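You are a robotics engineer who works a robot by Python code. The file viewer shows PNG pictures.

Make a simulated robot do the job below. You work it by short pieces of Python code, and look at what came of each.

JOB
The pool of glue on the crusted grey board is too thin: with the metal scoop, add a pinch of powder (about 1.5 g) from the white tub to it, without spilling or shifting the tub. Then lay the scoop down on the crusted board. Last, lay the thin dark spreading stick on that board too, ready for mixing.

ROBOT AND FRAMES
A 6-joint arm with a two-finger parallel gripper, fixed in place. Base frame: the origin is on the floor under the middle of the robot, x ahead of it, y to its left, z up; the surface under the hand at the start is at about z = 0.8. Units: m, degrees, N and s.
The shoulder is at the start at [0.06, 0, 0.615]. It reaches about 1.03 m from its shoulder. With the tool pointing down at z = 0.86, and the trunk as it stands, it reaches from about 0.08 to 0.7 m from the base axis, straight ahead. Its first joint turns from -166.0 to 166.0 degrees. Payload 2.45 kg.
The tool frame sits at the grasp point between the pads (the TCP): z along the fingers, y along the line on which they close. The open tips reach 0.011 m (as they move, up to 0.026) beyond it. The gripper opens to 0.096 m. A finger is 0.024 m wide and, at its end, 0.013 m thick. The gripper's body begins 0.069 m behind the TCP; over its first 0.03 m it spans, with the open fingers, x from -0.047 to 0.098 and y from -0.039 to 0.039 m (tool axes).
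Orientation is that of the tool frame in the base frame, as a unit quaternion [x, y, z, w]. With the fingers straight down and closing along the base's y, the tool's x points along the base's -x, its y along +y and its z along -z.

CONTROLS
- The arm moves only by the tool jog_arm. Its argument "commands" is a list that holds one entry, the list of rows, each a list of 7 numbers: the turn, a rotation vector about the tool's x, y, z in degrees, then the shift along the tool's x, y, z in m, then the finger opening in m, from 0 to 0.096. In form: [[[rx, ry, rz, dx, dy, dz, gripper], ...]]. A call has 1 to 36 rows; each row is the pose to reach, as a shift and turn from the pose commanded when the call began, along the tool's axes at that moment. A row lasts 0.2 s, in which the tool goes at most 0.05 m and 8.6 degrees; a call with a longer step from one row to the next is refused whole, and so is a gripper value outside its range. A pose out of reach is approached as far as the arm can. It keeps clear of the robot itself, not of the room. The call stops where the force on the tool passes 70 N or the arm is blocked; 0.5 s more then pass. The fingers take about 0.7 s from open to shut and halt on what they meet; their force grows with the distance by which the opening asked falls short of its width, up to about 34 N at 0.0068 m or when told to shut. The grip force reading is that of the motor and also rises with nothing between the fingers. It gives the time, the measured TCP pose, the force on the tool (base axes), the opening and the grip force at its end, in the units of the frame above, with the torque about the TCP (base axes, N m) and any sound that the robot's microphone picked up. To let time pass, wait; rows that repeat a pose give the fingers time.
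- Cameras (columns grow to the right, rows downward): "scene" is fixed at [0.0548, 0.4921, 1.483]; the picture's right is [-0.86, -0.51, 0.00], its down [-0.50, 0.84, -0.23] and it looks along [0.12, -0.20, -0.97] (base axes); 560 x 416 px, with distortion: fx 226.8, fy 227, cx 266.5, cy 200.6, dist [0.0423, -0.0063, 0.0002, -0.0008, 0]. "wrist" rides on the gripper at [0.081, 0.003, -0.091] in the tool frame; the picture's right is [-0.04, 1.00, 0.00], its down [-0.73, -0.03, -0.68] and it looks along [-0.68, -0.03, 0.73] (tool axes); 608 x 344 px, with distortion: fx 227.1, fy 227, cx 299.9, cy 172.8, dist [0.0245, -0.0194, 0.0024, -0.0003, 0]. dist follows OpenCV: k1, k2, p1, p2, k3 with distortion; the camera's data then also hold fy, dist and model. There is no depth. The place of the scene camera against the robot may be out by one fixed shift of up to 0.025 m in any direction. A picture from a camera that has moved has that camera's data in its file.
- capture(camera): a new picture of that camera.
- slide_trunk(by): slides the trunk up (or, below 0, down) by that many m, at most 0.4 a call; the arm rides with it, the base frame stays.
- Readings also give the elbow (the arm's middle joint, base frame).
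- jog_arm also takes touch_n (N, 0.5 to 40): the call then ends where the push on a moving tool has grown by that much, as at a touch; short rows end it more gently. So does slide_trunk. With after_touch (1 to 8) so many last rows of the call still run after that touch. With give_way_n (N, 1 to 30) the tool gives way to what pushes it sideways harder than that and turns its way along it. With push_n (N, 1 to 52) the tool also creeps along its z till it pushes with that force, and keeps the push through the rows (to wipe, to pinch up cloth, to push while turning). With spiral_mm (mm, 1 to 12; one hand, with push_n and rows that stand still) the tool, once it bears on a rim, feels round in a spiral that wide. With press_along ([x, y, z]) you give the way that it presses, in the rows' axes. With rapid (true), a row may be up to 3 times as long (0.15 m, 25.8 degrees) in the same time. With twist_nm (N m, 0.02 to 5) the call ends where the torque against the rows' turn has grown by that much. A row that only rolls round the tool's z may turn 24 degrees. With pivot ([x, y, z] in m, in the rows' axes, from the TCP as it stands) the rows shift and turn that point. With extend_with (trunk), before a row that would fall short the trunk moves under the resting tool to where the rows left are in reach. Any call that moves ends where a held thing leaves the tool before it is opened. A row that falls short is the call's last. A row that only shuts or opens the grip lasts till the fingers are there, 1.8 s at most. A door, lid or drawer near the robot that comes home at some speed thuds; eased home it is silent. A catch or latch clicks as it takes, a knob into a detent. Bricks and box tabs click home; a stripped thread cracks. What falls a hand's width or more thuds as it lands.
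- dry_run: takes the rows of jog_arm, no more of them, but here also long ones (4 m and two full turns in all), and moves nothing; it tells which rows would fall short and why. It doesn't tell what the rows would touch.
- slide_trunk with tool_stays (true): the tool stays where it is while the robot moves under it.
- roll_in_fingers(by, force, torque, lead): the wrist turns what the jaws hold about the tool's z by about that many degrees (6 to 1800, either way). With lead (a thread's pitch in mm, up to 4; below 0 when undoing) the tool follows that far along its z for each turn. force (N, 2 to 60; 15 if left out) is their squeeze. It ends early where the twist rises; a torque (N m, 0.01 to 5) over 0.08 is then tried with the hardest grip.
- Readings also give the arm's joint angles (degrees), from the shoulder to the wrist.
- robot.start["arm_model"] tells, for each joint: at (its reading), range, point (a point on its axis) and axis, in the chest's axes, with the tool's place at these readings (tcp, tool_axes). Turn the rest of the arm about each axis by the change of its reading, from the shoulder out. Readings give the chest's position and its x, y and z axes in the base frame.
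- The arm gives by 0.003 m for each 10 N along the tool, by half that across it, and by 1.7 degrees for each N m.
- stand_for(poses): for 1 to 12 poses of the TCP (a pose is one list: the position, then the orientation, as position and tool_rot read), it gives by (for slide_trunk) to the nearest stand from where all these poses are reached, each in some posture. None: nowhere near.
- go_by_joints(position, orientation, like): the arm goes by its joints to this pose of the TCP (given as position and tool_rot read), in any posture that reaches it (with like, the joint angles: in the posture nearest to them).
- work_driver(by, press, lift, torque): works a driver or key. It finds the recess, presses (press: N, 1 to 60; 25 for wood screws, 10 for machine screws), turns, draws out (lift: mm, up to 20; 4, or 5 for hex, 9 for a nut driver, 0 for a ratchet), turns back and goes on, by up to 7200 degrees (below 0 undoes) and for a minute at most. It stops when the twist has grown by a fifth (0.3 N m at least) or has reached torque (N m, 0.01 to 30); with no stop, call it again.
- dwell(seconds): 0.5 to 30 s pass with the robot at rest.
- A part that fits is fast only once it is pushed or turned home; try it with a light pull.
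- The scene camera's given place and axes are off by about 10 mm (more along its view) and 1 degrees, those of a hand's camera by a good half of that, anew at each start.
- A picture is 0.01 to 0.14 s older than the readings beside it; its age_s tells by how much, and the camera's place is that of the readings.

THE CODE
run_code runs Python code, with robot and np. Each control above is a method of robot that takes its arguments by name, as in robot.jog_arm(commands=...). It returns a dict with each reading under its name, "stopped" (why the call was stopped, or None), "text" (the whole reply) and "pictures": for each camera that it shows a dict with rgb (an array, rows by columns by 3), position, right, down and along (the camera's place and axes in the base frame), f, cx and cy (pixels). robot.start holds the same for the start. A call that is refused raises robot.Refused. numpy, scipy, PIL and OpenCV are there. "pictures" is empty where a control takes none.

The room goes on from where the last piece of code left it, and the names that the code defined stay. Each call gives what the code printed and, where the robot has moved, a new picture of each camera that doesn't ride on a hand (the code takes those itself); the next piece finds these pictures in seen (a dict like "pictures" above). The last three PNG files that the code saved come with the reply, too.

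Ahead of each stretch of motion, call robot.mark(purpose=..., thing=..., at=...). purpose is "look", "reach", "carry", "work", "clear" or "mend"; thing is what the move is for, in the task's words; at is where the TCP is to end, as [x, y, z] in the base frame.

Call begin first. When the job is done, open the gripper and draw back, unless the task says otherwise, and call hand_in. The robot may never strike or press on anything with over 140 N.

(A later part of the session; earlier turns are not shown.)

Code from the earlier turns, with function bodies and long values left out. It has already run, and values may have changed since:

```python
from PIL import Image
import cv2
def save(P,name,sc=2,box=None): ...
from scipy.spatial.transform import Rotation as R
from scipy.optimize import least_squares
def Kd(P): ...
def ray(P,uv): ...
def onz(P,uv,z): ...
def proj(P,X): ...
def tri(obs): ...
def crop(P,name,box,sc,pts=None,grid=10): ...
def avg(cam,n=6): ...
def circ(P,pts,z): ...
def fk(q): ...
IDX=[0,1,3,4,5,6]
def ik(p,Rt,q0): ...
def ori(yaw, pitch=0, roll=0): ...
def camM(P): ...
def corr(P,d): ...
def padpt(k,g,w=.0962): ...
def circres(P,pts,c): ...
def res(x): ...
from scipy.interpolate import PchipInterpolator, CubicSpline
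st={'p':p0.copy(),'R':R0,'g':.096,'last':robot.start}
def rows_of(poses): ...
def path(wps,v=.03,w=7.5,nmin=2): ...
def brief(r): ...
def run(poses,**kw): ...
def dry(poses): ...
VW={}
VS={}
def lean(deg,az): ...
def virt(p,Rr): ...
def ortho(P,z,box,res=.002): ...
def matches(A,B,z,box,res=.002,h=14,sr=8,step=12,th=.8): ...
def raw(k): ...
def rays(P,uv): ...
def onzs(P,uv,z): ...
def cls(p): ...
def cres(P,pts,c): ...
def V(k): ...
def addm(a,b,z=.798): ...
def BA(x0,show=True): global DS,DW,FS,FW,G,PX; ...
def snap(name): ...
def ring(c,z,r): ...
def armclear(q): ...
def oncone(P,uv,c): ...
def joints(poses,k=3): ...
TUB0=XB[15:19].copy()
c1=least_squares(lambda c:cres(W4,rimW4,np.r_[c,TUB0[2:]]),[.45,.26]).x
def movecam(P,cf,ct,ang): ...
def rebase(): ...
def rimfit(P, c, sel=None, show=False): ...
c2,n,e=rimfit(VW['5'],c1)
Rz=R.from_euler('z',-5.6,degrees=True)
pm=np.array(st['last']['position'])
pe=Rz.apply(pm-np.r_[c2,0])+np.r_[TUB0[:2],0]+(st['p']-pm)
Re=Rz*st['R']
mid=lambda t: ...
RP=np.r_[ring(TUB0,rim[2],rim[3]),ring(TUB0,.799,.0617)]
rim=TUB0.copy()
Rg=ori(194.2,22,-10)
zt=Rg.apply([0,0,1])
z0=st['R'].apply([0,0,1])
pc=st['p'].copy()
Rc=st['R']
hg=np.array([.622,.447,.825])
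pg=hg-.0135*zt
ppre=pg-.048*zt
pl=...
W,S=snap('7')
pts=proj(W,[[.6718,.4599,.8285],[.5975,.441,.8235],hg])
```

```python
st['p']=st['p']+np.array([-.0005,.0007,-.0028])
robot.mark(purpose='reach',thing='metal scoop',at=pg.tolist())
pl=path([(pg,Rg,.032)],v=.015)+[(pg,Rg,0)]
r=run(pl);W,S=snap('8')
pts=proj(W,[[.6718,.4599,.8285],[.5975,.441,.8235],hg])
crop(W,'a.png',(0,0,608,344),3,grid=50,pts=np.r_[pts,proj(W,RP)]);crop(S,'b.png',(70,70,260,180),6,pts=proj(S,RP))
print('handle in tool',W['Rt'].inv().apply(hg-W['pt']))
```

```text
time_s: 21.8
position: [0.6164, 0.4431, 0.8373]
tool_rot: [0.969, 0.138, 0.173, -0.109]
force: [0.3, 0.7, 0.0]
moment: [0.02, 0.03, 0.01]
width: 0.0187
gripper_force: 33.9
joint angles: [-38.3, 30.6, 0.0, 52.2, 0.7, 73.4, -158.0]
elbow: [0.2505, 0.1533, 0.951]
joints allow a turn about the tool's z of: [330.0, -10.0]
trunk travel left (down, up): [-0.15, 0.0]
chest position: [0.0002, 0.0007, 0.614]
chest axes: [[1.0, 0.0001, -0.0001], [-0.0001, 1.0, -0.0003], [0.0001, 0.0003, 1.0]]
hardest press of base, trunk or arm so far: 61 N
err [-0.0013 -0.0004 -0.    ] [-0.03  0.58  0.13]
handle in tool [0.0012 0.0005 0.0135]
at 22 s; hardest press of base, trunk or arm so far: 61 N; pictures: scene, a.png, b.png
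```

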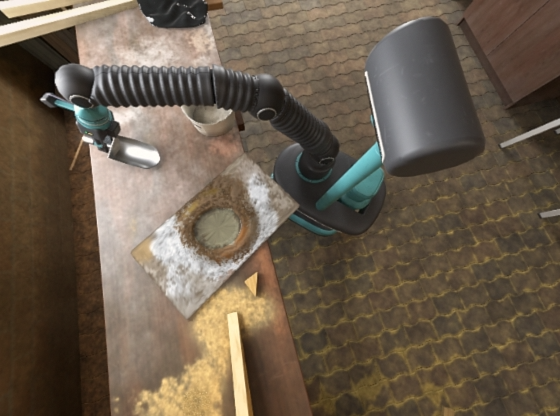

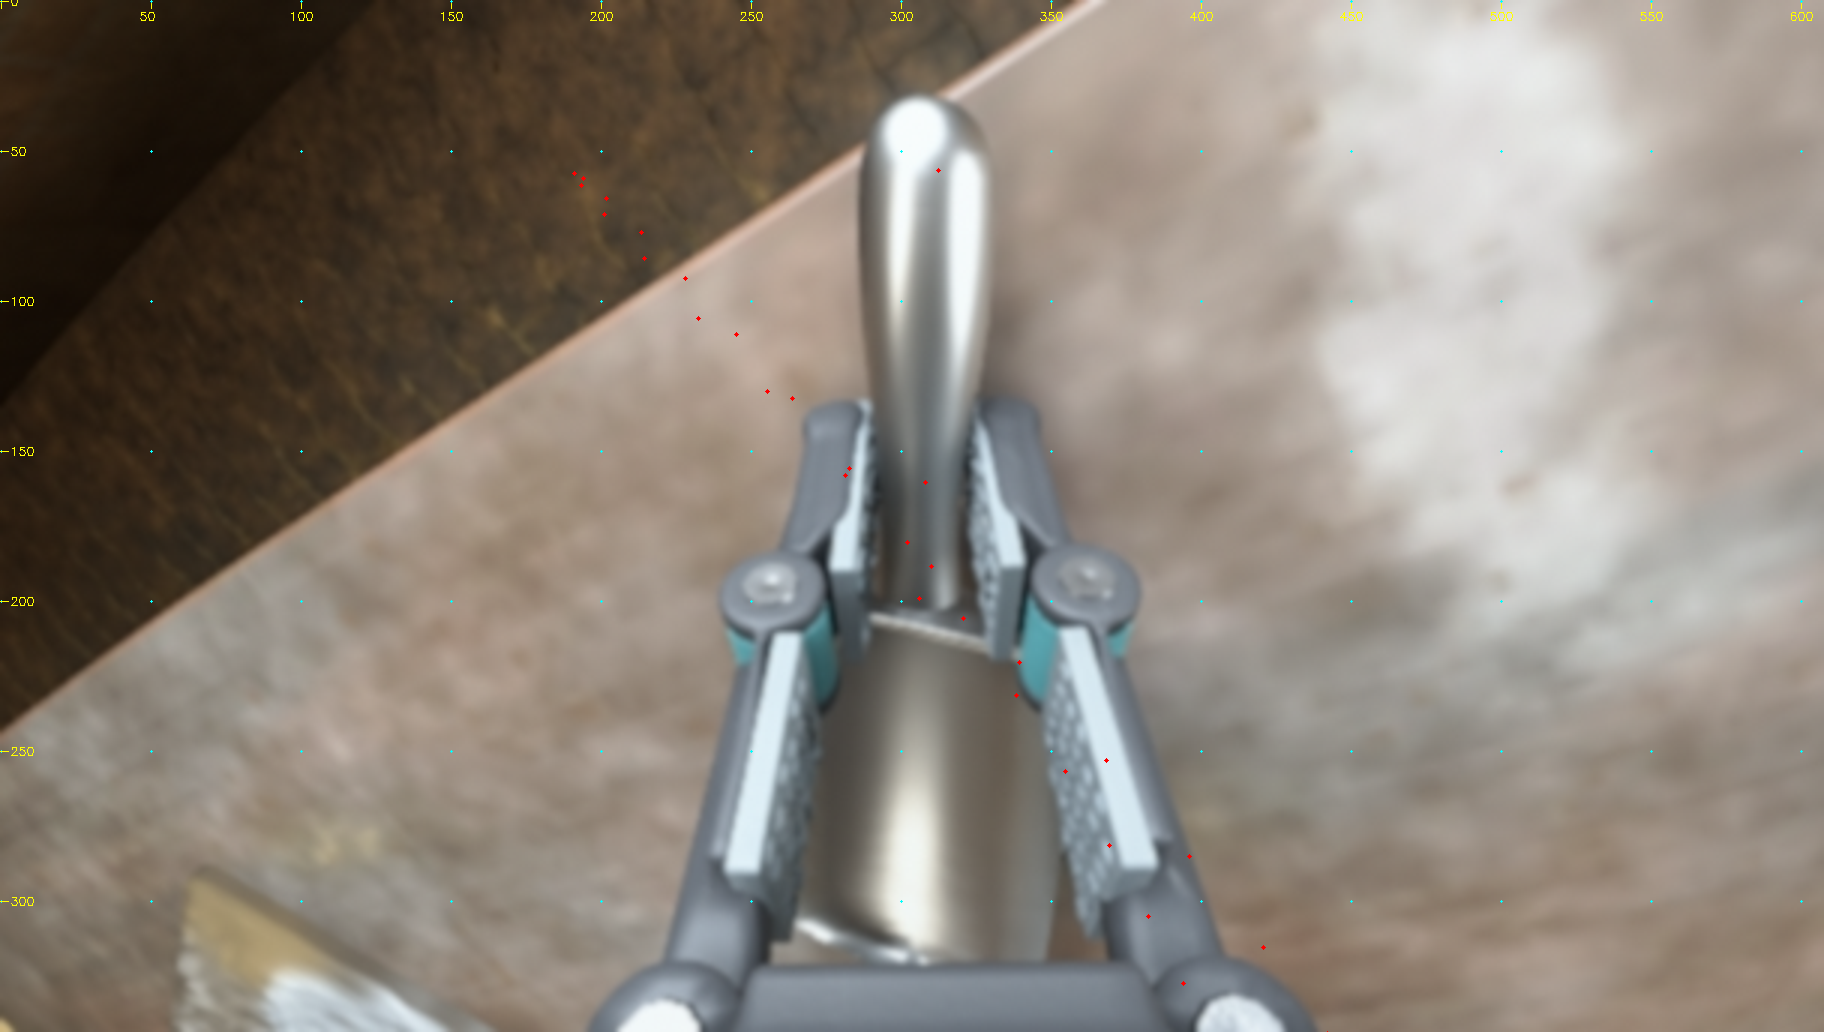

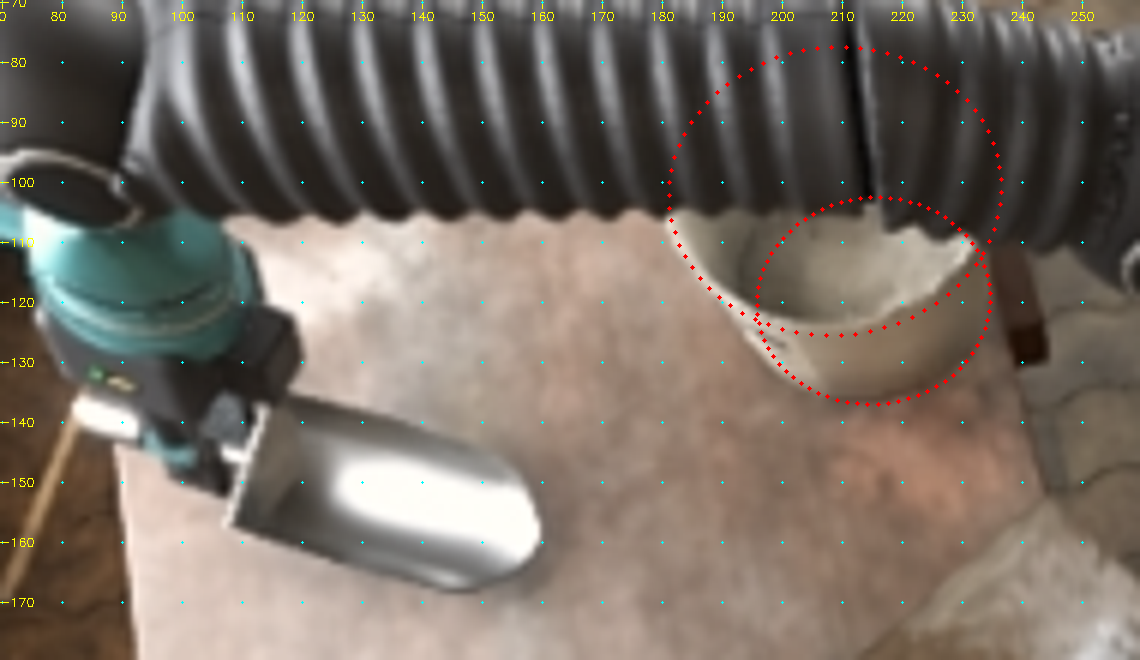

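```python
crop(VW['5'],'a.png',(10,0,240,130),6)
crop(VW['4'],'b.png',(70,0,250,100),7)
crop(VW['7'],'c1.png',(250,210,350,290),7);crop(VW['6'],'c2.png',(0,0,100,80),7);crop(VW['8'],'c3.png',(255,264,355,344),7);crop(VW['2'],'c4.png',(220,180,320,260),7)
L=lambda f:np.array(Image.open(f))
Image.fromarray(np.vstack([np.hstack([L('c1.png'),L('c2.png')]),np.hstack([L('c3.png'),L('c4.png')])])).save('c.png')
import os
for f in ('c1','c2','c3','c4'): os.remove(f+'.png')
for f in ('a','b','c'): Image.open(f+'.png').copy().save(f+'.png')
```

```text
at 22 s; hardest press of base, trunk or arm so far: 61 N; pictures: a.png, b.png, c.png
```

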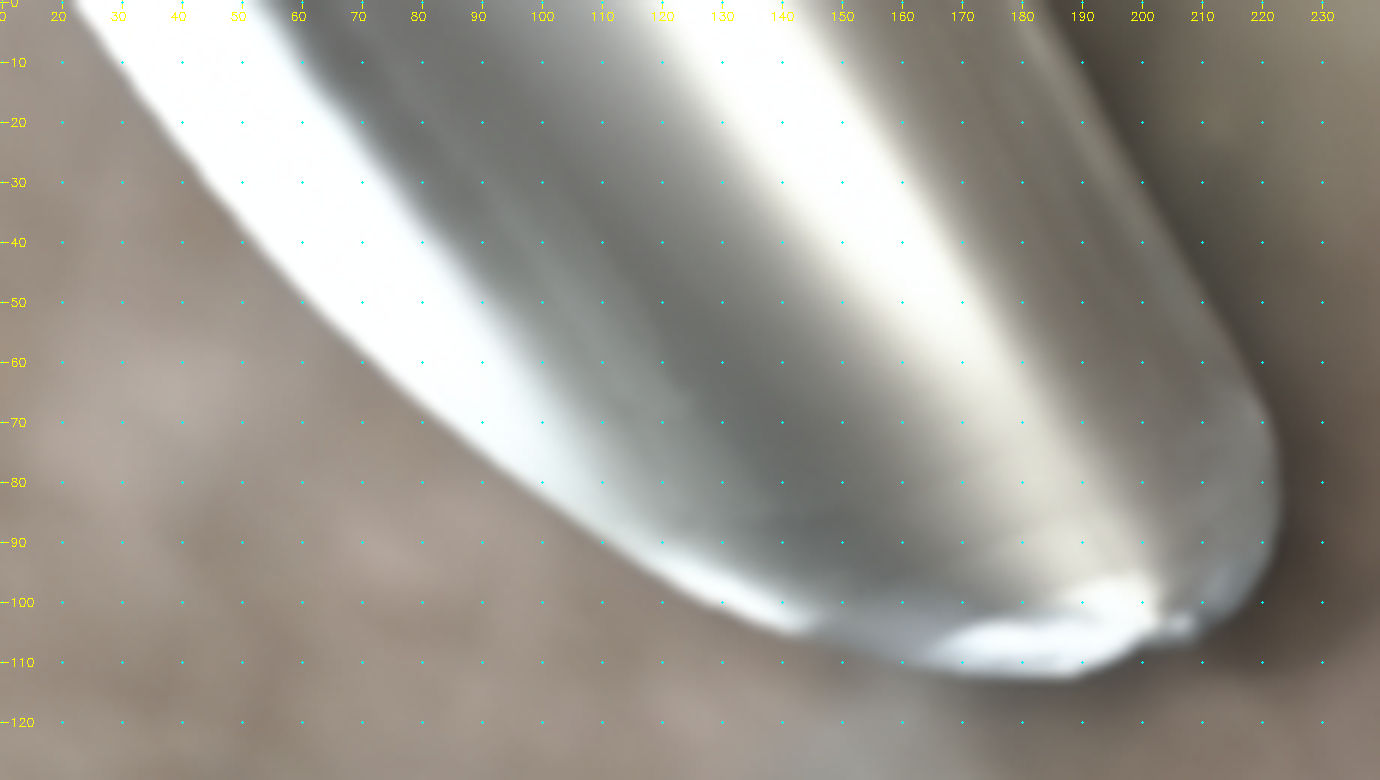

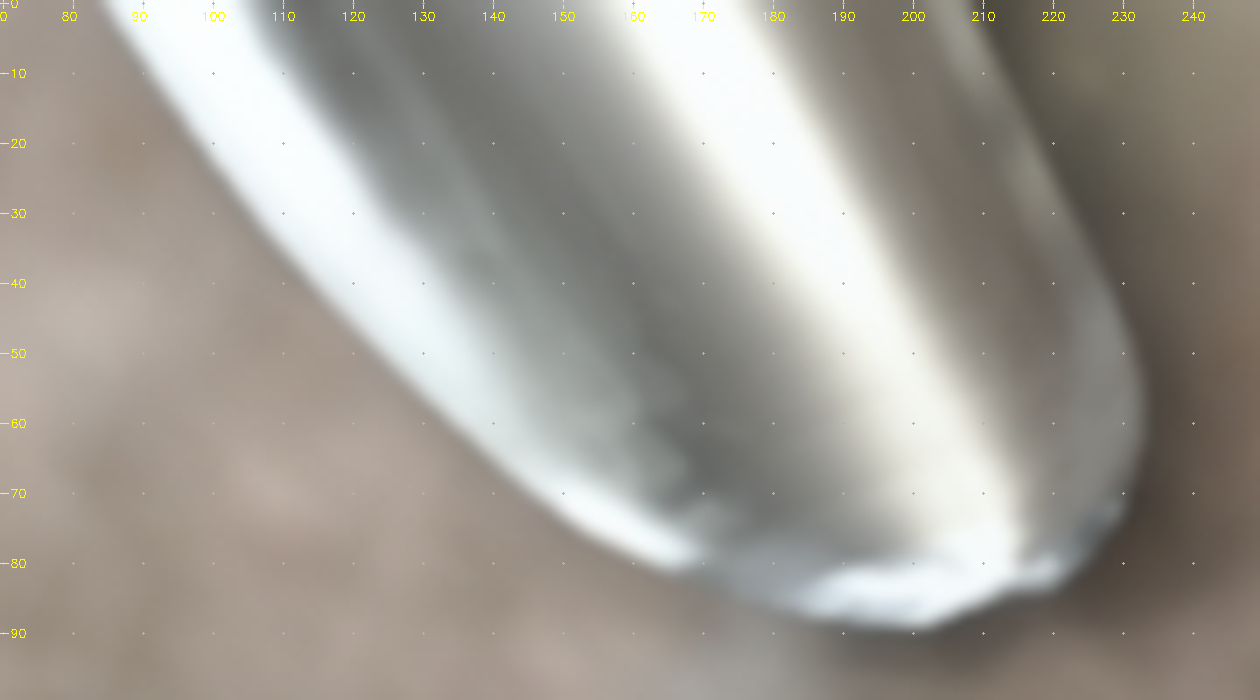

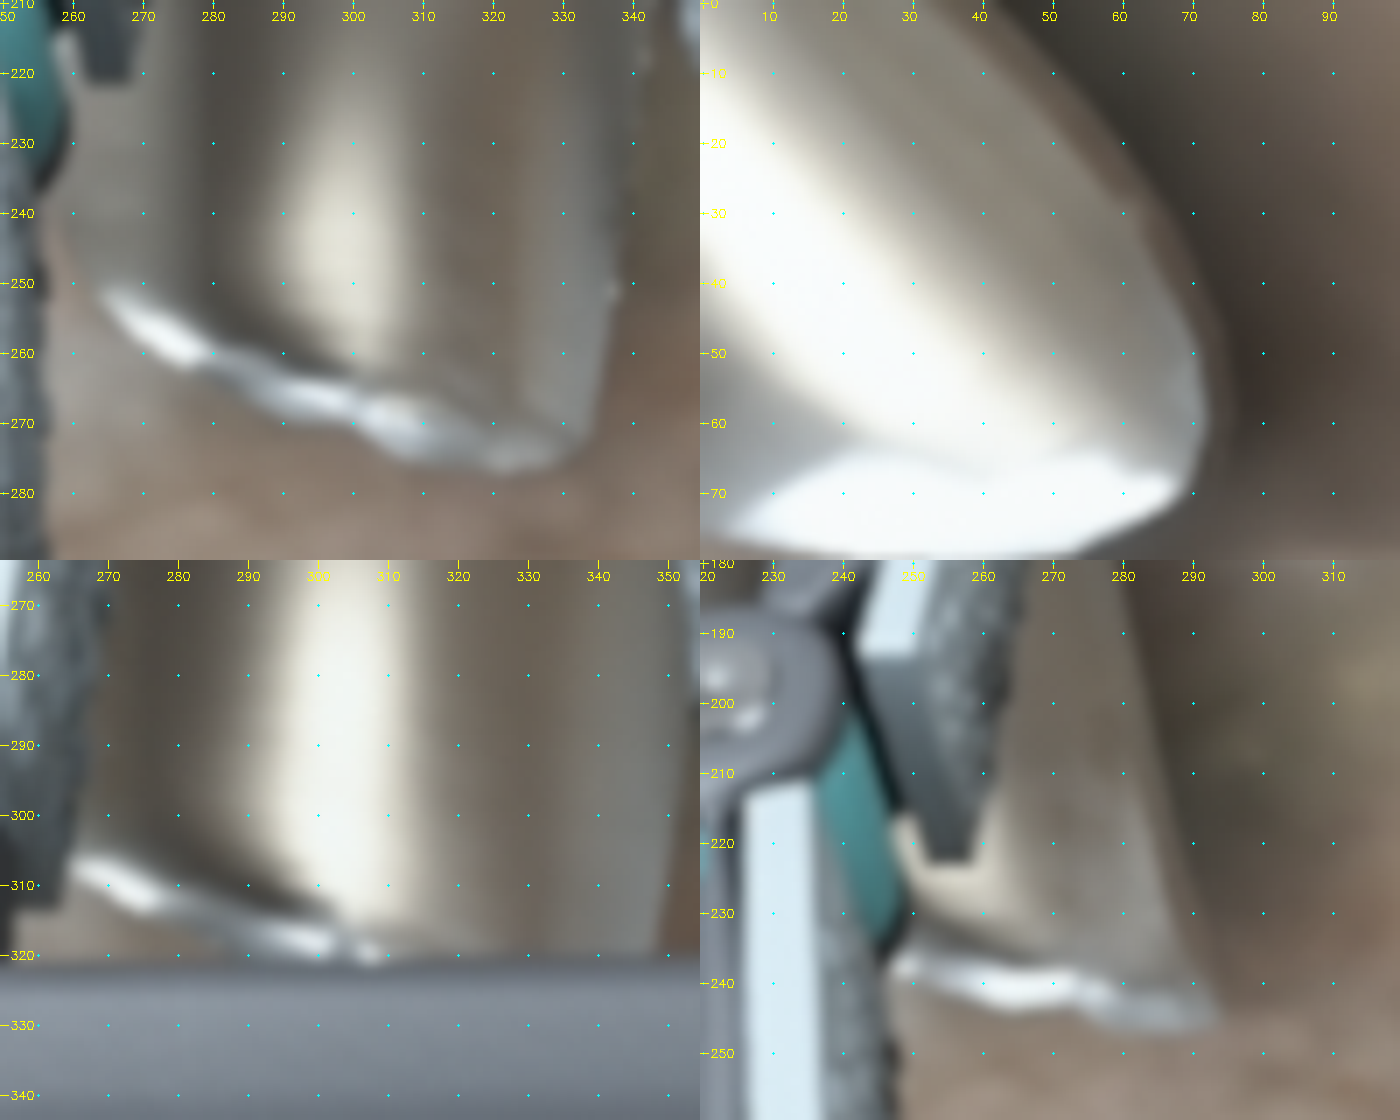

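```python
EDG={'W5':('B',[(22,0),(40,25),(60,48),(80,66),(100,81.5),(120,95.5),(142,105.5),(165,111),(188,112.5),(209,106.5),(219,96),(223,82),(220,67),(210,49),(200,30),(185,2)]),
'W4':('B',[(84,0),(100,22),(120,46),(140,66),(152,75),(165,81),(185,87),(202,89.5),(221,83),(230,72),(233,57),(228,40),(220,23),(209,1)]),
'W6':('B',[(43,0),(60,21),(70,38),(75,55),(68,71),(54,78.5)]),
'W7':('B',[(258,243),(265,254),(276,262),(293,269.5),(308,275),(322,277.5),(333,272),(337.5,251),(342,220)]),
'W3':('B',[(261.5,215),(265,238),(272,252),(284,260),(300,262.5),(318,267),(335,266.5),(346,260),(350,242),(353,215)]),
'W2':('B',[(197,168),(207,190),(280,185),(287,220),(294,244),(283,247),(265,244),(250,240)]),
'W1':('A',[(320,88.5),(360,93),(400,98),(415,100),(424,107),(428.5,118),(427.5,132),(422,145),(412,154),(370,171.5),(330,165.5),(300,159)]),
'W0':('A',[(426,144),(432,130),(445,121),(460,117),(472,121),(482,131),(485,142),(480,162),(470,181)]),
'S2':('B',[(130,137.5),(145,143),(155,149),(159,157),(155,164.5),(146,168.3),(130,164.5)]),
'S0':('A',[(150,127.5),(164,136.5),(169.3,146),(166,152.5),(157,156),(140,148.5)])}
CORN=[('W1','A',1,(291,86.3)),('W1','A',-1,(286.5,156.5)),('W0','A',-1,(461.5,195.5)),('S0','A',1,(133,121.3)),('S0','A',-1,(118.5,137.5)),('S2','B',1,(115.5,134.5)),('S2','B',-1,(107,157)),('W2','B',-1,(187.3,147))]
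PLATE=[('W3','B',[(270,155.5),(343,159.5)]),('W7','B',[(277,152.3),(335,162)]),('W2','B',[(238,148)])]
HEND=[('W1','A',(216,110.3)),('W2','B',(188.5,21)),('W3','B',(305.7,22)),('W7','B',(307.5,30)),('S2','B',(85.5,137.8))]
def outline(s,n=120):
    h=np.array([[0,s[0],.032],[.05,s[1],s[2]],[.09,s[3],s[4]],[.112,s[5],s[6]],[s[7],.014,s[8]],[s[9],0,s[10]]])
    c=np.r_[h,(h*[1,-1,1])[-2::-1]];t=np.r_[0,np.cumsum(np.linalg.norm(np.diff(c,axis=0),axis=1))]
    return CubicSpline(t,c,bc_type='natural')(np.linspace(0,t[-1],n))
def T_(x,X): return R.from_euler('ZYX',x[3:6],degrees=True).apply(X)+x[:3]
def dpoly(c,pts):
    pts=np.array(pts,float);a=c[:-1];d=np.diff(c,axis=0);w=pts[:,None]-a
    t=np.clip((w*d).sum(2)/((d*d).sum(1)+1e-12),0,1);e=w-t[...,None]*d;D=np.linalg.norm(e,axis=2);i=D.argmin(1);k=np.arange(len(pts))
    return D[k,i]*np.sign(d[i,0]*e[k,i,1]-d[i,1]*e[k,i,0])
def projc(P,X):
    c=(X-P['position'])@np.array([P['right'],P['down'],P['along']]).T
    return proj(P,X[np.hypot(c[:,0],c[:,1])<1.8*c[:,2]])
def rs(x):
    s=x[:11];ps={'A':x[11:17],'B':x[17:23]};o=outline(s);r=[]
    for k,(p,pts) in EDG.items(): r.append(dpoly(projc(V(k),T_(ps[p],o)),pts))
    for k,p,sg,uv in CORN: r.append(proj(V(k),T_(ps[p],[0,sg*s[0],.032]))[0]-uv)
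    for k,p,pts in PLATE: r.append(dpoly(proj(V(k),T_(ps[p],o[[0,-1]])),pts))
    for k,p,uv in HEND: r.append((proj(V(k),T_(ps[p],[x[23],0,x[24]]))[0]-uv)/1.5)
    return np.concatenate(r)
x0=np.r_[.035,.035,.028,.032,.02,.027,.012,.125,.004,.128,.002, .594,.387,.799,185.8,0,-10, .595,.438,.799,194.2,0,9,-.078,.029]
f=least_squares(rs,x0,x_scale=np.r_[[.001]*14,1,1,1,[.001]*3,1,1,1,.001,.001],loss='soft_l1');print(np.sqrt(np.mean(f.fun**2)));xs=f.x
print(xs[:11],'\n',xs[11:17],'\n',xs[17:23],xs[23:]);SH=xs[:11];OL=outline(SH);print(outline(SH,31)[:16])
crop(VS['8'],'a.png',(75,120,175,180),12,pts=proj(VS['8'],T_(xs[17:23],OL)))
crop(VW['8'],'b.png',(230,180,390,344),6,pts=proj(VW['8'],T_(xs[17:23],OL)))
```

```text
0.8540337757191179
[0.0351 0.0369 0.0365 0.0362 0.0348 0.0328 0.0252 0.1299 0.0188 0.1329 0.0169] 
 [  0.5966   0.3877   0.7988 185.8126   4.0989 -10.7176] 
 [  0.5973   0.4388   0.7985 193.8246   3.5023   7.6872] [-0.0792  0.023 ]
[[0.     0.0351 0.032 ]
 [0.0103 0.0356 0.0329]
 [0.0205 0.0361 0.0339]
 [0.0309 0.0366 0.0348]
 [0.0412 0.0368 0.0358]
 [0.0517 0.0369 0.0367]
 [0.0622 0.0368 0.0374]
 [0.0727 0.0366 0.0375]
 [0.083  0.0364 0.0365]
 [0.093  0.0361 0.0337]
 [0.1026 0.0354 0.0295]
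 [0.1117 0.0329 0.0253]
 [0.12   0.0275 0.0222]
 [0.1268 0.0196 0.0199]
 [0.1313 0.0102 0.018 ]
 [0.1329 0.     0.0169]]
at 22 s; hardest press of base, trunk or arm so far: 61 N; pictures: a.png, b.png
```

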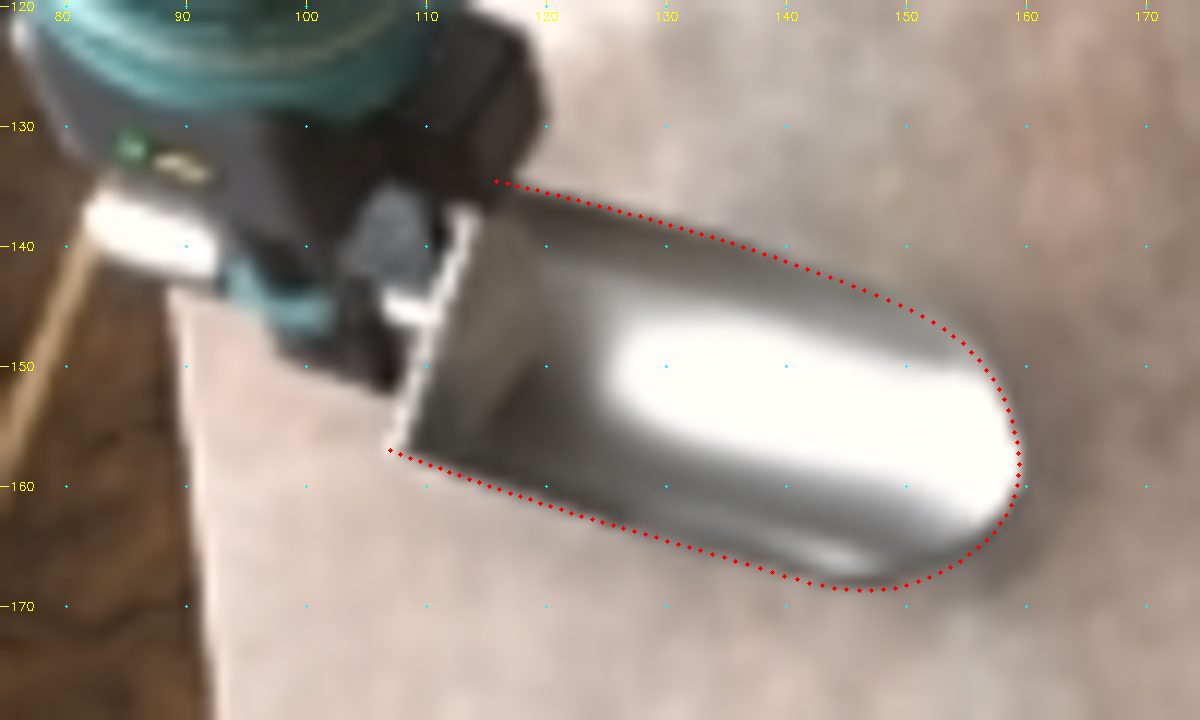

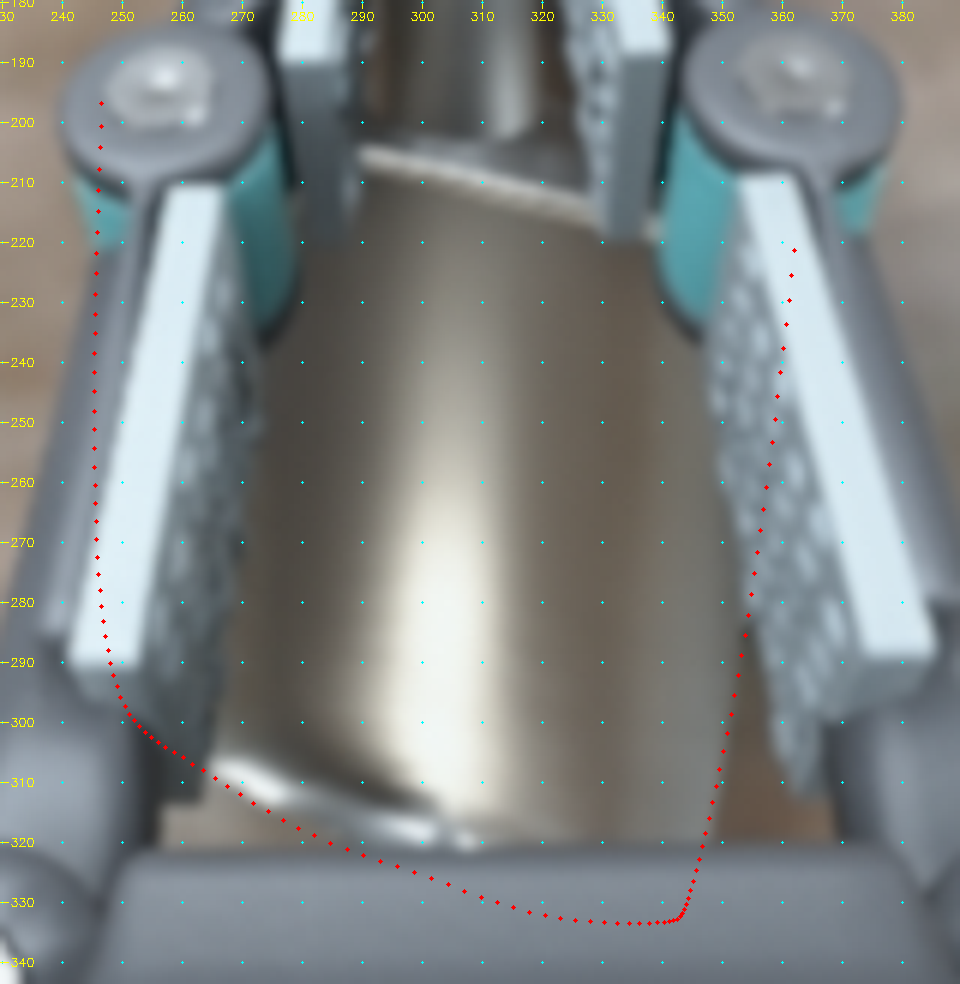

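```python
Rp=R.from_euler('y',3.8,degrees=True);OL=Rp.apply(outline(SH,121));HE=Rp.apply([xs[23],0,xs[24]]);TIP=OL[60].copy();print(TIP,HE)
xB=np.r_[xs[17:20],(R.from_euler('ZYX',xs[20:23],degrees=True)*Rp.inv()).as_euler('ZYX',degrees=True)];print(xB)
def rc(x):
    o=T_(x,OL);W=VW['8'];S=VS['8']
    return np.r_[dpoly(proj(W,o),[(265,309),(275,314),(295,320.5),(348.5,319),(353,290)]),dpoly(proj(W,o[[0,-1]]),[(291,205.5),(328,214)]),proj(W,T_(x,HE))[0]-(308,56),
      dpoly(proj(S,o),[(130,137.7),(145,142.7),(155,148.5),(159.3,157),(155,165.5),(146,168.3),(130,164.5)]),proj(S,o[-1])[0]-(107.3,157.3),(x-xB)/[.002,.002,.001,2,1,2]]
f=least_squares(rc,xB,x_scale=[.001]*3+[1]*3);xC=f.x;print(xC,f.fun.round(1))
W=VW['8'];RS=W['Rt'].inv()*R.from_euler('ZYX',xC[3:],degrees=True);PS=W['Rt'].inv().apply(xC[:3]-W['pt']);TIPt=RS.apply(TIP)+PS;print('tip in tool',TIPt)
cams=[VW['0'],movecam(VW['4'],c1,TUB0,-5.6),movecam(VW['5'],c2,TUB0,-5.6)]
bx=(TUB0[0]-.07,TUB0[0]+.07,TUB0[1]-.07,TUB0[1]+.07)
def bp(i):
    g=np.log(i.astype(np.float32).mean(2)+10);return cv2.GaussianBlur(g,(0,0),1.5)-cv2.GaussianBlur(g,(0,0),6)
ims=[ortho(P,.816,bx,.0004)[0] for P in cams]
Image.fromarray(np.vstack([np.hstack(ims),np.hstack([np.dstack([(bp(i)*3000+128).clip(0,255).astype(np.uint8)]*3) for i in ims])])).resize((1575,1050)).save('a.png')
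zs=np.arange(.802,.84,.001);C=[]
for z in zs:
    a,b=[np.tanh(bp(ortho(P,z,bx,.0005)[0])*100) for P in cams[:2]];g=lambda x:cv2.GaussianBlur(x,(0,0),14)
    C.append((g(a*b)-g(a)*g(b))/np.sqrt((g(a*a)-g(a)**2)*(g(b*b)-g(b)**2)+1e-9))
C=np.array(C);print(((zs[C.argmax(0)]-.8)*1000).round().astype(int)[40:-20:20,40:-20:20]);print(C.max(0).round(2)[40:-20:20,40:-20:20])
```

```text
[0.1338 0.     0.0081] [-0.0775  0.      0.0282]
[   0.5973    0.4388    0.7985 -166.6833   -0.2636    7.6729]
[   0.5974    0.4398    0.7984 -165.7448    0.228     6.8674] [-1.  -0.2  1.4 -0.6  0.4  0.8 -0.6  0.1 -0.2 -0.4 -0.2  0.4  0.3  0.3  0.2 -0.2 -0.3 -0.1  0.1  0.5 -0.1  0.5  0.5 -0.4]
tip in tool [-0.1543 -0.0067 -0.0259]
[[39 38 26 39 39 16 36 34 33  2  2]
 [15 14 30 30 14 16 17 35 33 30  2]
 [15 14 14 14 14 39 16 12 11 12 27]
 [11 15 15 14 15 39  2  8 11 13 26]
 [ 7 34 15 14 15 17 19 16 15 24 24]
 [ 6  3 15 15 15 15 16 17 16 18 22]
 [17 17 16 16 16 16 16 18 18 18 20]
 [18 17 16 16 16 16 16 17 18 17 21]
 [18 17 17 16 16 17 16 16 17 17 17]
 [ 3 18 18 17 17 16 16 16 16 16 16]
 [ 6 24 20 17 18 19 17 16 27 26 15]]
[[0.37 0.5  0.56 0.47 0.21 0.26 0.29 0.42 0.47 0.47 0.52]
 [0.47 0.63 0.44 0.21 0.38 0.48 0.6  0.39 0.45 0.46 0.55]
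 [0.55 0.67 0.61 0.56 0.38 0.45 0.36 0.46 0.5  0.49 0.5 ]
 [0.25 0.43 0.69 0.76 0.39 0.33 0.37 0.26 0.45 0.5  0.51]
 [0.28 0.26 0.62 0.82 0.7  0.51 0.37 0.19 0.31 0.35 0.59]
 [0.18 0.19 0.55 0.78 0.84 0.71 0.54 0.37 0.29 0.37 0.3 ]
 [0.21 0.49 0.48 0.67 0.76 0.7  0.65 0.5  0.35 0.45 0.28]
 [0.52 0.74 0.65 0.68 0.71 0.62 0.65 0.58 0.47 0.38 0.26]
 [0.52 0.67 0.68 0.58 0.48 0.41 0.59 0.67 0.62 0.61 0.42]
 [0.47 0.32 0.53 0.66 0.54 0.44 0.63 0.55 0.5  0.68 0.53]
 [0.36 0.32 0.27 0.53 0.59 0.61 0.61 0.48 0.4  0.61 0.5 ]]
at 22 s; hardest press of base, trunk or arm so far: 61 N; pictures: a.png
```

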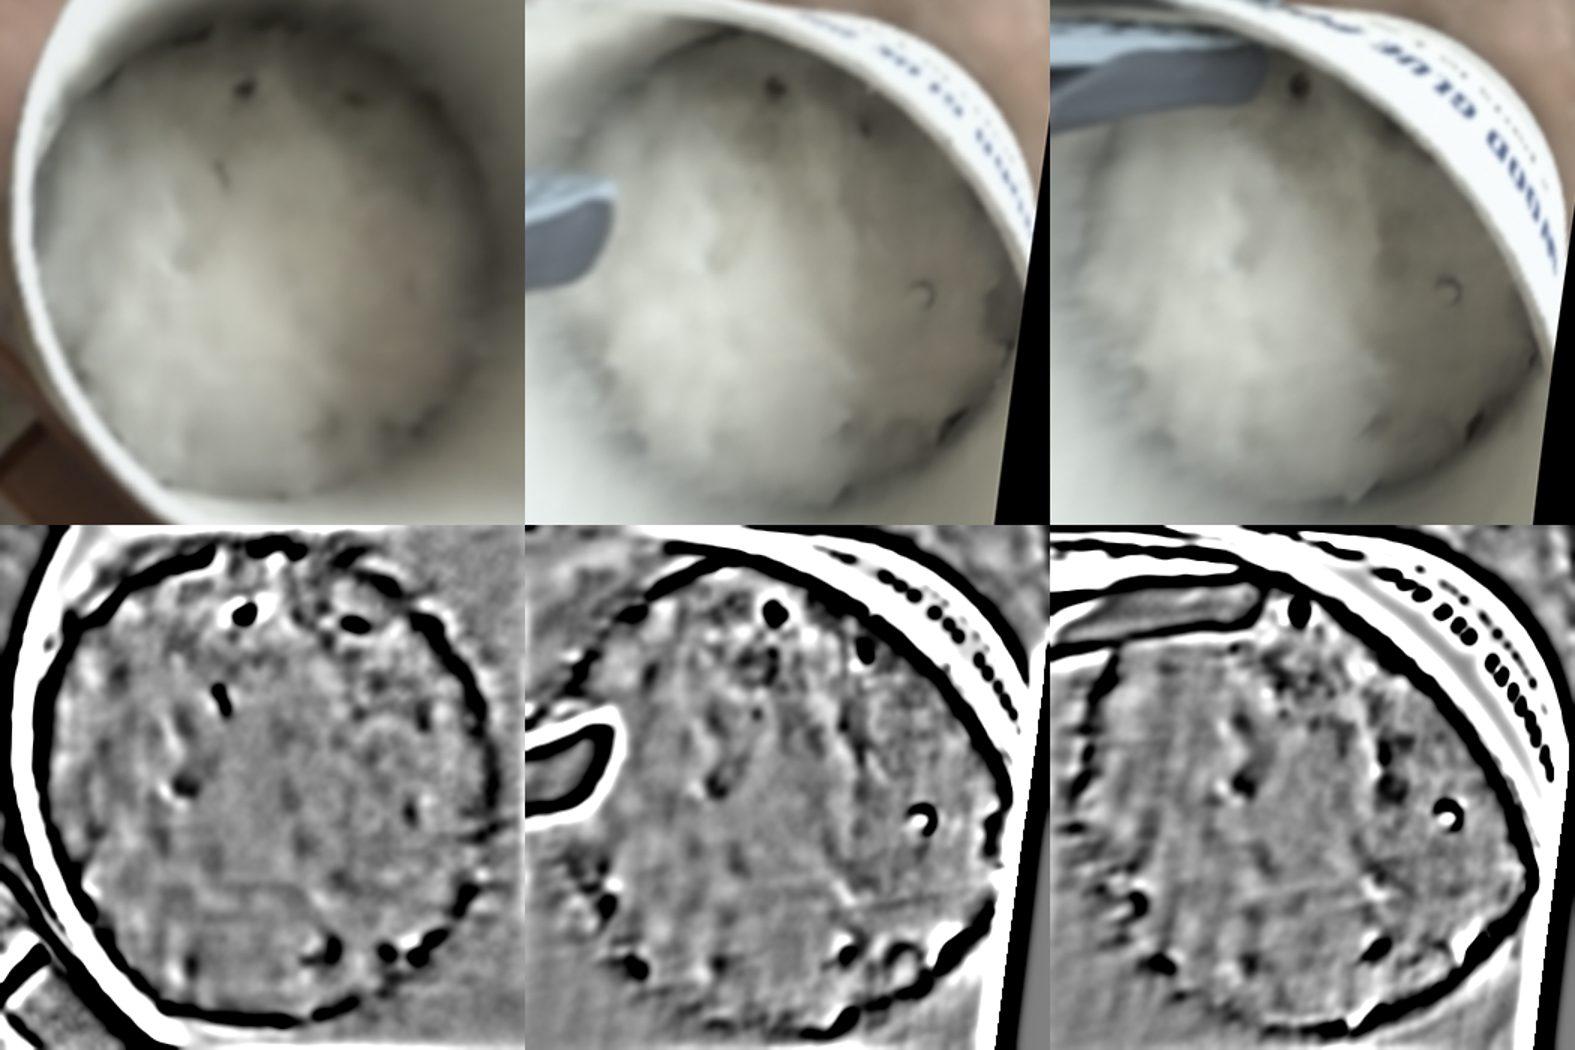

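```python
def sp(tip,yaw,pitch,roll=0):
    Rs=R.from_euler('ZYX',[yaw,pitch,roll],degrees=True);Rt=Rs*RS.inv();return (np.array(tip,float)-Rt.apply(TIPt),Rt,0.)
def tipof(p,Rt): return np.r_[p+Rt.apply(TIPt),(Rt*RS).as_euler('ZYX',degrees=True)%[360,1e9,1e9]*[1,0,0]+(Rt*RS).as_euler('ZYX',degrees=True)*[0,1,1]]
def onscoop(p,Rt,X): return p+Rt.apply(RS.apply(X)+PS)
SURF=[]
for x_,y_,z_ in OL[:61:2]:
    zb=0 if x_<.112 else .0081*((x_-.112)/(.1338-.112))**2
    for a in np.linspace(-1,1,15): SURF.append([x_,y_*np.sin(a*np.pi/2),zb+(z_-zb)*(1-np.cos(a*np.pi/2))])
SURF=np.array(SURF)
TUB=TUB0+[.0035,-.003,0,0];rim=TUB.copy()
def tubclear(p,Rt,X=None):
    X=onscoop(p,Rt,SURF) if X is None else X;rz=np.c_[np.linalg.norm(X[:,:2]-TUB[:2],axis=1),X[:,2]]
    return np.abs(dpoly(np.array([[.0595,.801],[.072,TUB[2]],[.0775,TUB[2]],[.062,.799]]),rz)).min()
BODY=np.array([[a,b,c] for a in (-.05,) for b in np.linspace(-.045,.045,7) for c in np.linspace(-.069,-.25,15)])
def tpath(wps,v=.03,w=7.5,ease=(True,True)):
    A=np.array([tipof(st['p'],st['R'])]+[list(a) for a in wps],float);ps=[sp(a[:3],*a[3:]) for a in A]
    T=np.r_[0,np.cumsum([max(np.linalg.norm(A[i+1,:3]-A[i,:3])/v,np.linalg.norm(ps[i+1][0]-ps[i][0])/max(v,.025),np.degrees((ps[i][1].inv()*ps[i+1][1]).magnitude())/w,.3) for i in range(len(wps))])]
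    f=PchipInterpolator(T,A);n=max(int(np.ceil(T[-1]+1.2)),2)
    s=np.minimum(1,np.minimum(np.arange(1,n+1),np.arange(n,0,-1))*.45);ts=np.minimum(np.cumsum(s)/s.sum()*T[-1],T[-1])
    return [sp(a[:3],*a[3:]) for a in f(ts)]
def check(pl,k=1):
    q=np.array(st['last']['joint angles'])
    for i,(p,Rr,g) in enumerate(pl):
        q,e=ik(p,Rr,q)
        if i%k==0 or i==len(pl)-1: print(i,tipof(p,Rr).round(3),q.round(0),round(e,1),*armclear(q),'scoop',round(tubclear(p,Rr),4),'body',round(tubclear(p,Rr,p+Rr.apply(BODY)),3),'low',onscoop(p,Rr,SURF)[:,2].min().round(4))
print(tipof(st['p'],st['R']))
HD=200;hd=np.array([np.cos(np.radians(HD)),np.sin(np.radians(HD))])
def tp(s,z,pit): return [*(TUB[:2]+s*hd),z,HD,pit,0]
pl=tpath([[.455,.395,.828,194,2,6],[.43,.335,.895,195,12,2],[.418,.27,.915,197,30,0],tp(-.005,.895,52),tp(-.005,.85,55)],v=.028);check(pl);dry(pl)
```

```text
[  0.4689   0.408    0.8043 194.102    0.922    6.8892]
0 [  0.463   0.404   0.813 194.044   1.221   6.585] [ -38.   29.    0.   53.    1.   73. -158.] 0.0 [0.117 0.093] 0.958 scoop 0.1285 body 0.134 low 0.8052
1 [  0.454   0.394   0.83  194.001   2.117   5.922] [ -38.   27.    0.   55.    1.   73. -158.] 0.0 [0.135 0.108] 0.968 scoop 0.1132 body 0.126 low 0.8222
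2 [  0.447   0.382   0.848 194.091   3.64    5.027] [ -37.   24.    0.   56.    1.   73. -159.] 0.0 [0.154 0.124] 0.979 scoop 0.096 body 0.119 low 0.8407
3 [  0.441   0.368   0.865 194.3     5.712   4.029] [ -37.   21.    0.   58.    2.   72. -160.] 0.0 [0.173 0.141] 0.989 scoop 0.0784 body 0.114 low 0.8592
4 [  0.436   0.354   0.881 194.587   8.243   3.046] [ -36.   17.    0.   60.    3.   70. -161.] 0.0 [0.194 0.158] 0.999 scoop 0.0625 body 0.109 low 0.8756
5 [  0.431   0.339   0.893 194.91   11.141   2.197] [ -35.   14.    0.   63.    3.   68. -163.] 0.0 [0.215 0.175] 1.008 scoop 0.0493 body 0.108 low 0.8883
6 [  0.427   0.324   0.901 195.273  14.614   1.491] [ -34.   10.    0.   67.    4.   64. -165.] 0.0 [0.239 0.191] 1.016 scoop 0.0375 body 0.108 low 0.8974
7 [  0.423   0.307   0.908 195.763  19.184   0.785] [ -33.    6.    0.   71.    5.   60. -168.] 0.0 [0.264 0.208] 1.024 scoop 0.0295 body 0.111 low 0.9056
8 [  0.42    0.289   0.913 196.346  24.422   0.231] [ -31.    1.    0.   76.    6.   55. -171.] 0.0 [0.291 0.222] 1.029 scoop 0.0267 body 0.117 low 0.9118
9 [  0.418   0.27    0.915 196.982  29.854   0.   ] [ -31.   -3.    0.   81.    6.   49. -172.] 7.1 [0.315 0.233] 1.032 scoop 0.0272 body 0.123 low 0.9147
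10 [  0.417   0.248   0.913 197.87   36.201   0.   ] [ -31.   -9.    0.   88.    4.   42. -172.] 19.3 [0.34  0.239] 1.031 scoop 0.0286 body 0.127 low 0.9134
11 [  0.416   0.222   0.909 198.963  43.386   0.   ] [ -31.  -15.    0.   96.    1.   33. -172.] 32.9 [0.365 0.236] 1.026 scoop 0.0363 body 0.125 low 0.9085
12 [  0.415   0.203   0.901 199.805  49.496   0.   ] [ -30.  -20.    0.  103.   -1.   25. -172.] 42.7 [0.382 0.225] 1.019 scoop 0.0452 body 0.119 low 0.9011
13 [  0.415   0.199   0.89  200.     52.862   0.   ] [ -30.  -22.    0.  107.   -2.   20. -172.] 44.2 [0.39  0.209] 1.014 scoop 0.0433 body 0.108 low 0.8899
14 [  0.415   0.199   0.865 200.     54.606   0.   ] [ -30.  -24.    0.  113.   -2.   14. -172.] 43.2 [0.394 0.184] 1.011 scoop 0.0336 body 0.083 low 0.865
15 [  0.415   0.199   0.85  200.     55.      0.   ] [ -30.  -24.    0.  116.   -2.   11. -172.] 42.8 [0.395 0.17 ] 1.01 scoop 0.0254 body 0.068 low 0.85
16 would fall short: row 10, 11, 12, 13, 14, 15, 16 (row 10: joint 6 at its end (1 is at the shoulder); short by 0.01 m and 2.0 degrees; another posture of the arm reaches the last pose; with extend_with the robot looks for a place from which the rows are in reach)
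at 22 s; hardest press of base, trunk or arm so far: 61 N; pictures: scene
```

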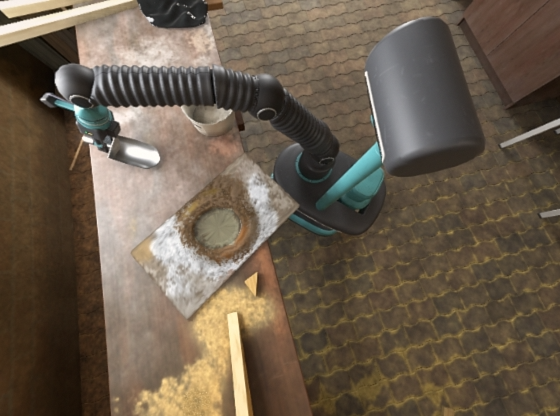

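```python
for HD in (190,185,180,170,160,140,120,100):
    hd=np.array([np.cos(np.radians(HD)),np.sin(np.radians(HD))]);q=np.array([-33,6,0,71,0,60,-150.]);o=[]
    for a in (tp(.02,.905,5),tp(.03,.86,27),tp(.03,.81,45),tp(-.005,.81,55)):
        p,Rr,_=sp(a[:3],*a[3:]);q,e=ik(p,Rr,q);o.append((q[IDX].round(0),round(e,1)))
    print(HD,*o)
for yaw in (200,185,170,150):
    q=np.array([-60,6,0,71,0,60,-130.]);o=[]
    for z,pit in ((.87,0),(.84,20),(.835,45),(.835,65)):
        p,Rr,_=sp([.21,.488,z],yaw,pit);q,e=ik(p,Rr,q);o.append((q[IDX].round(0),round(e,1)))
    print(yaw,*o)
```

```text
190 (array([ -19.,    1.,   78.,   12.,   72., -172.]), 4.9) (array([ -24.,  -14.,   99.,    6.,   44., -172.]), 11.0) (array([ -26.,  -25.,  118.,    1.,   19., -172.]), 5.6) (array([ -26.,  -25.,  122.,   -2.,    6., -172.]), 4.7)
185 (array([ -19.,    0.,   79.,   11.,   71., -169.]), 0.0) (array([ -23.,  -14.,  100.,    4.,   44., -169.]), 0.0) (array([ -28.,  -25.,  118.,  -15.,   19., -155.]), 0.0) (array([ -28.,  -25.,  122.,  -46.,    9., -127.]), 0.0)
180 (array([ -18.,   -1.,   80.,    8.,   70., -164.]), 0.0) (array([ -24.,  -15.,  100.,   -3.,   44., -159.]), 0.0) (array([ -31.,  -25.,  118.,  -34.,   23., -134.]), 0.0) (array([ -31.,  -25.,  122.,  -66.,   15., -105.]), 0.0)
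170 (array([ -18.,   -3.,   82.,    3.,   69., -153.]), 0.0) (array([ -27.,  -15.,  101.,  -17.,   46., -141.]), 0.0) (array([ -37.,  -24.,  118.,  -54.,   34., -109.]), 0.0) (array([-37., -24., 121., -77.,  30., -91.]), 0.0)
160 (array([ -19.,   -4.,   84.,   -3.,   69., -143.]), 0.0) (array([ -30.,  -16.,  101.,  -29.,   51., -125.]), 0.0) (array([-42., -22., 117., -63.,  47., -96.]), 0.0) (array([-42., -22., 120., -80.,  45., -85.]), 0.0)
140 (array([ -20.,   -8.,   88.,  -14.,   72., -120.]), 0.0) (array([ -36.,  -14.,  100.,  -43.,   67., -101.]), 0.0) (array([-49., -16., 112., -68.,  71., -82.]), 0.0) (array([-49., -16., 116., -80.,  71., -78.]), 0.0)
120 (array([-23., -10.,  90., -24.,  80., -98.]), 0.0) (array([-40., -11.,  97., -50.,  84., -84.]), 0.0) (array([-52.,  -9., 106., -67.,  91., -73.]), 0.0) (array([-52.,  -9., 109., -77.,  93., -73.]), 0.0)
100 (array([-27., -12.,  91., -30.,  91., -77.]), 0.0) (array([-43.,  -7.,  93., -51., 101., -69.]), 0.0) (array([-51.,  -2.,  99., -64., 108., -65.]), 0.0) (array([-51.,  -2., 102., -72., 111., -67.]), 0.0)
200 (array([ -62.,   13.,   69.,   -1.,   70., -139.]), 0.0) (array([ -68.,    4.,   84.,  -21.,   52., -128.]), 0.0) (array([ -79.,   -4.,   98.,  -61.,   45., -100.]), 0.0) (array([-89.,  -8., 109., -94.,  52., -75.]), 0.0)
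185 (array([ -62.,    9.,   75.,   -9.,   70., -123.]), 0.0) (array([ -70.,    3.,   85.,  -32.,   60., -110.]), 0.0) (array([-83.,  -2.,  95., -66.,  61., -89.]), 0.0) (array([-93.,  -3., 104., -90.,  71., -76.]), 0.0)
170 (array([ -63.,    6.,   79.,  -15.,   73., -106.]), 0.0) (array([-73.,   3.,  86., -39.,  70., -95.]), 0.0) (array([-86.,   2.,  91., -68.,  78., -82.]), 0.0) (array([-94.,   4.,  96., -87.,  87., -77.]), 0.0)
150 (array([-65.,   1.,  84., -23.,  79., -84.]), 0.0) (array([-76.,   3.,  85., -44.,  86., -77.]), 0.0) (array([-87.,   8.,  84., -67.,  98., -75.]), 0.0) (array([-94.,  13.,  85., -84., 107., -78.]), 0.0)
at 22 s; hardest press of base, trunk or arm so far: 61 N; pictures: none, as the robot has not moved
```

```python
HD=170;hd=np.array([np.cos(np.radians(HD)),np.sin(np.radians(HD))])
pl=tpath([[.455,.395,.828,193,2,6],[.43,.335,.898,187,12,2],[.418,.27,.92,179,29,0],tp(-.005,.90,50),tp(-.005,.865,53)],v=.028,w=7);check(pl,2)
d=robot.dry_run(commands=[rows_of(pl)])['text'];print(d)
if 'every row is in reach' in d:
    robot.mark(purpose='carry',thing='metal scoop',at=pl[-1][0].tolist())
    r=run(pl);W,S=snap('9');print(tipof(W['pt'],W['Rt']))
    RP=np.r_[ring(TUB,TUB[2],TUB[3]),ring(TUB,.8155,.0625)];o=onscoop(W['pt'],W['Rt'],OL)
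    crop(W,'a.png',(0,0,608,344),3,grid=50,pts=projc(W,np.r_[RP,o]));crop(S,'b.png',(150,50,290,160),7,pts=proj(S,np.r_[RP,o]))
```

```text
0 [  0.463   0.403   0.813 193.729   1.237   6.576] [ -38.   29.    0.   53.    0.   73. -158.] 0.0 [0.118 0.093] 0.958 scoop 0.1281 body 0.133 low 0.8053
2 [  0.447   0.382   0.848 191.783   3.622   5.043] [ -37.   23.    0.   57.    0.   72. -157.] 0.0 [0.156 0.126] 0.981 scoop 0.0949 body 0.116 low 0.8409
4 [  0.436   0.356   0.881 189.228   7.933   3.164] [ -36.   17.    0.   61.   -0.   70. -156.] 0.0 [0.198 0.161] 1.001 scoop 0.0618 body 0.104 low 0.8757
6 [  0.428   0.328   0.902 186.166  13.58    1.67 ] [ -34.   10.    0.   67.   -2.   65. -155.] 0.0 [0.241 0.193] 1.017 scoop 0.0388 body 0.104 low 0.8985
8 [  0.421   0.296   0.916 182.295  21.714   0.413] [ -33.    2.    0.   75.   -7.   58. -152.] 0.0 [0.288 0.223] 1.029 scoop 0.0305 body 0.117 low 0.9142
10 [  0.417   0.26    0.92  177.729  31.686   0.   ] [ -33.   -7.    0.   85.  -16.   49. -146.] 0.0 [0.332 0.243] 1.032 scoop 0.0324 body 0.132 low 0.9194
12 [  0.416   0.208   0.91  171.476  44.828   0.   ] [ -33.  -17.    0.   98.  -36.   39. -132.] 0.0 [0.374 0.239] 1.023 scoop 0.046 body 0.127 low 0.9099
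14 [  0.415   0.196   0.88  170.     52.184   0.   ] [ -36.  -22.    0.  109.  -55.   34. -115.] 0.0 [0.389 0.204] 1.014 scoop 0.0391 body 0.098 low 0.8803
15 [  0.415   0.196   0.865 170.     53.      0.   ] [ -36.  -23.    0.  112.  -60.   33. -110.] 0.0 [0.391 0.189] 1.013 scoop 0.032 body 0.083 low 0.865
every row is in reach
time_s: 25.4
position: [0.4827, 0.1789, 1.0063]
tool_rot: [0.794, 0.0, 0.603, -0.074]
force: [-0.1, -0.3, -1.0]
moment: [-0.02, -0.02, 0.01]
width: 0.0187
gripper_force: 34.0
joint angles: [-35.8, -22.7, 0.0, 111.1, -58.6, 33.0, -111.0]
elbow: [-0.0397, -0.0722, 1.0137]
joints allow a turn about the tool's z of: [280.0, -60.0]
trunk travel left (down, up): [-0.15, 0.0]
chest position: [0.0002, 0.0006, 0.614]
chest axes: [[1.0, 0.0, 0.0], [0.0, 1.0, -0.0001], [0.0, 0.0001, 1.0]]
hardest press of base, trunk or arm so far: 61 N
err [ 0.0011 -0.0001  0.0005] [ 0.01  0.46 -0.05]
[  0.4165   0.1963   0.8678 170.317   52.3461   0.3849]
at 25 s; hardest press of base, trunk or arm so far: 61 N; pictures: scene, a.png, b.png
```

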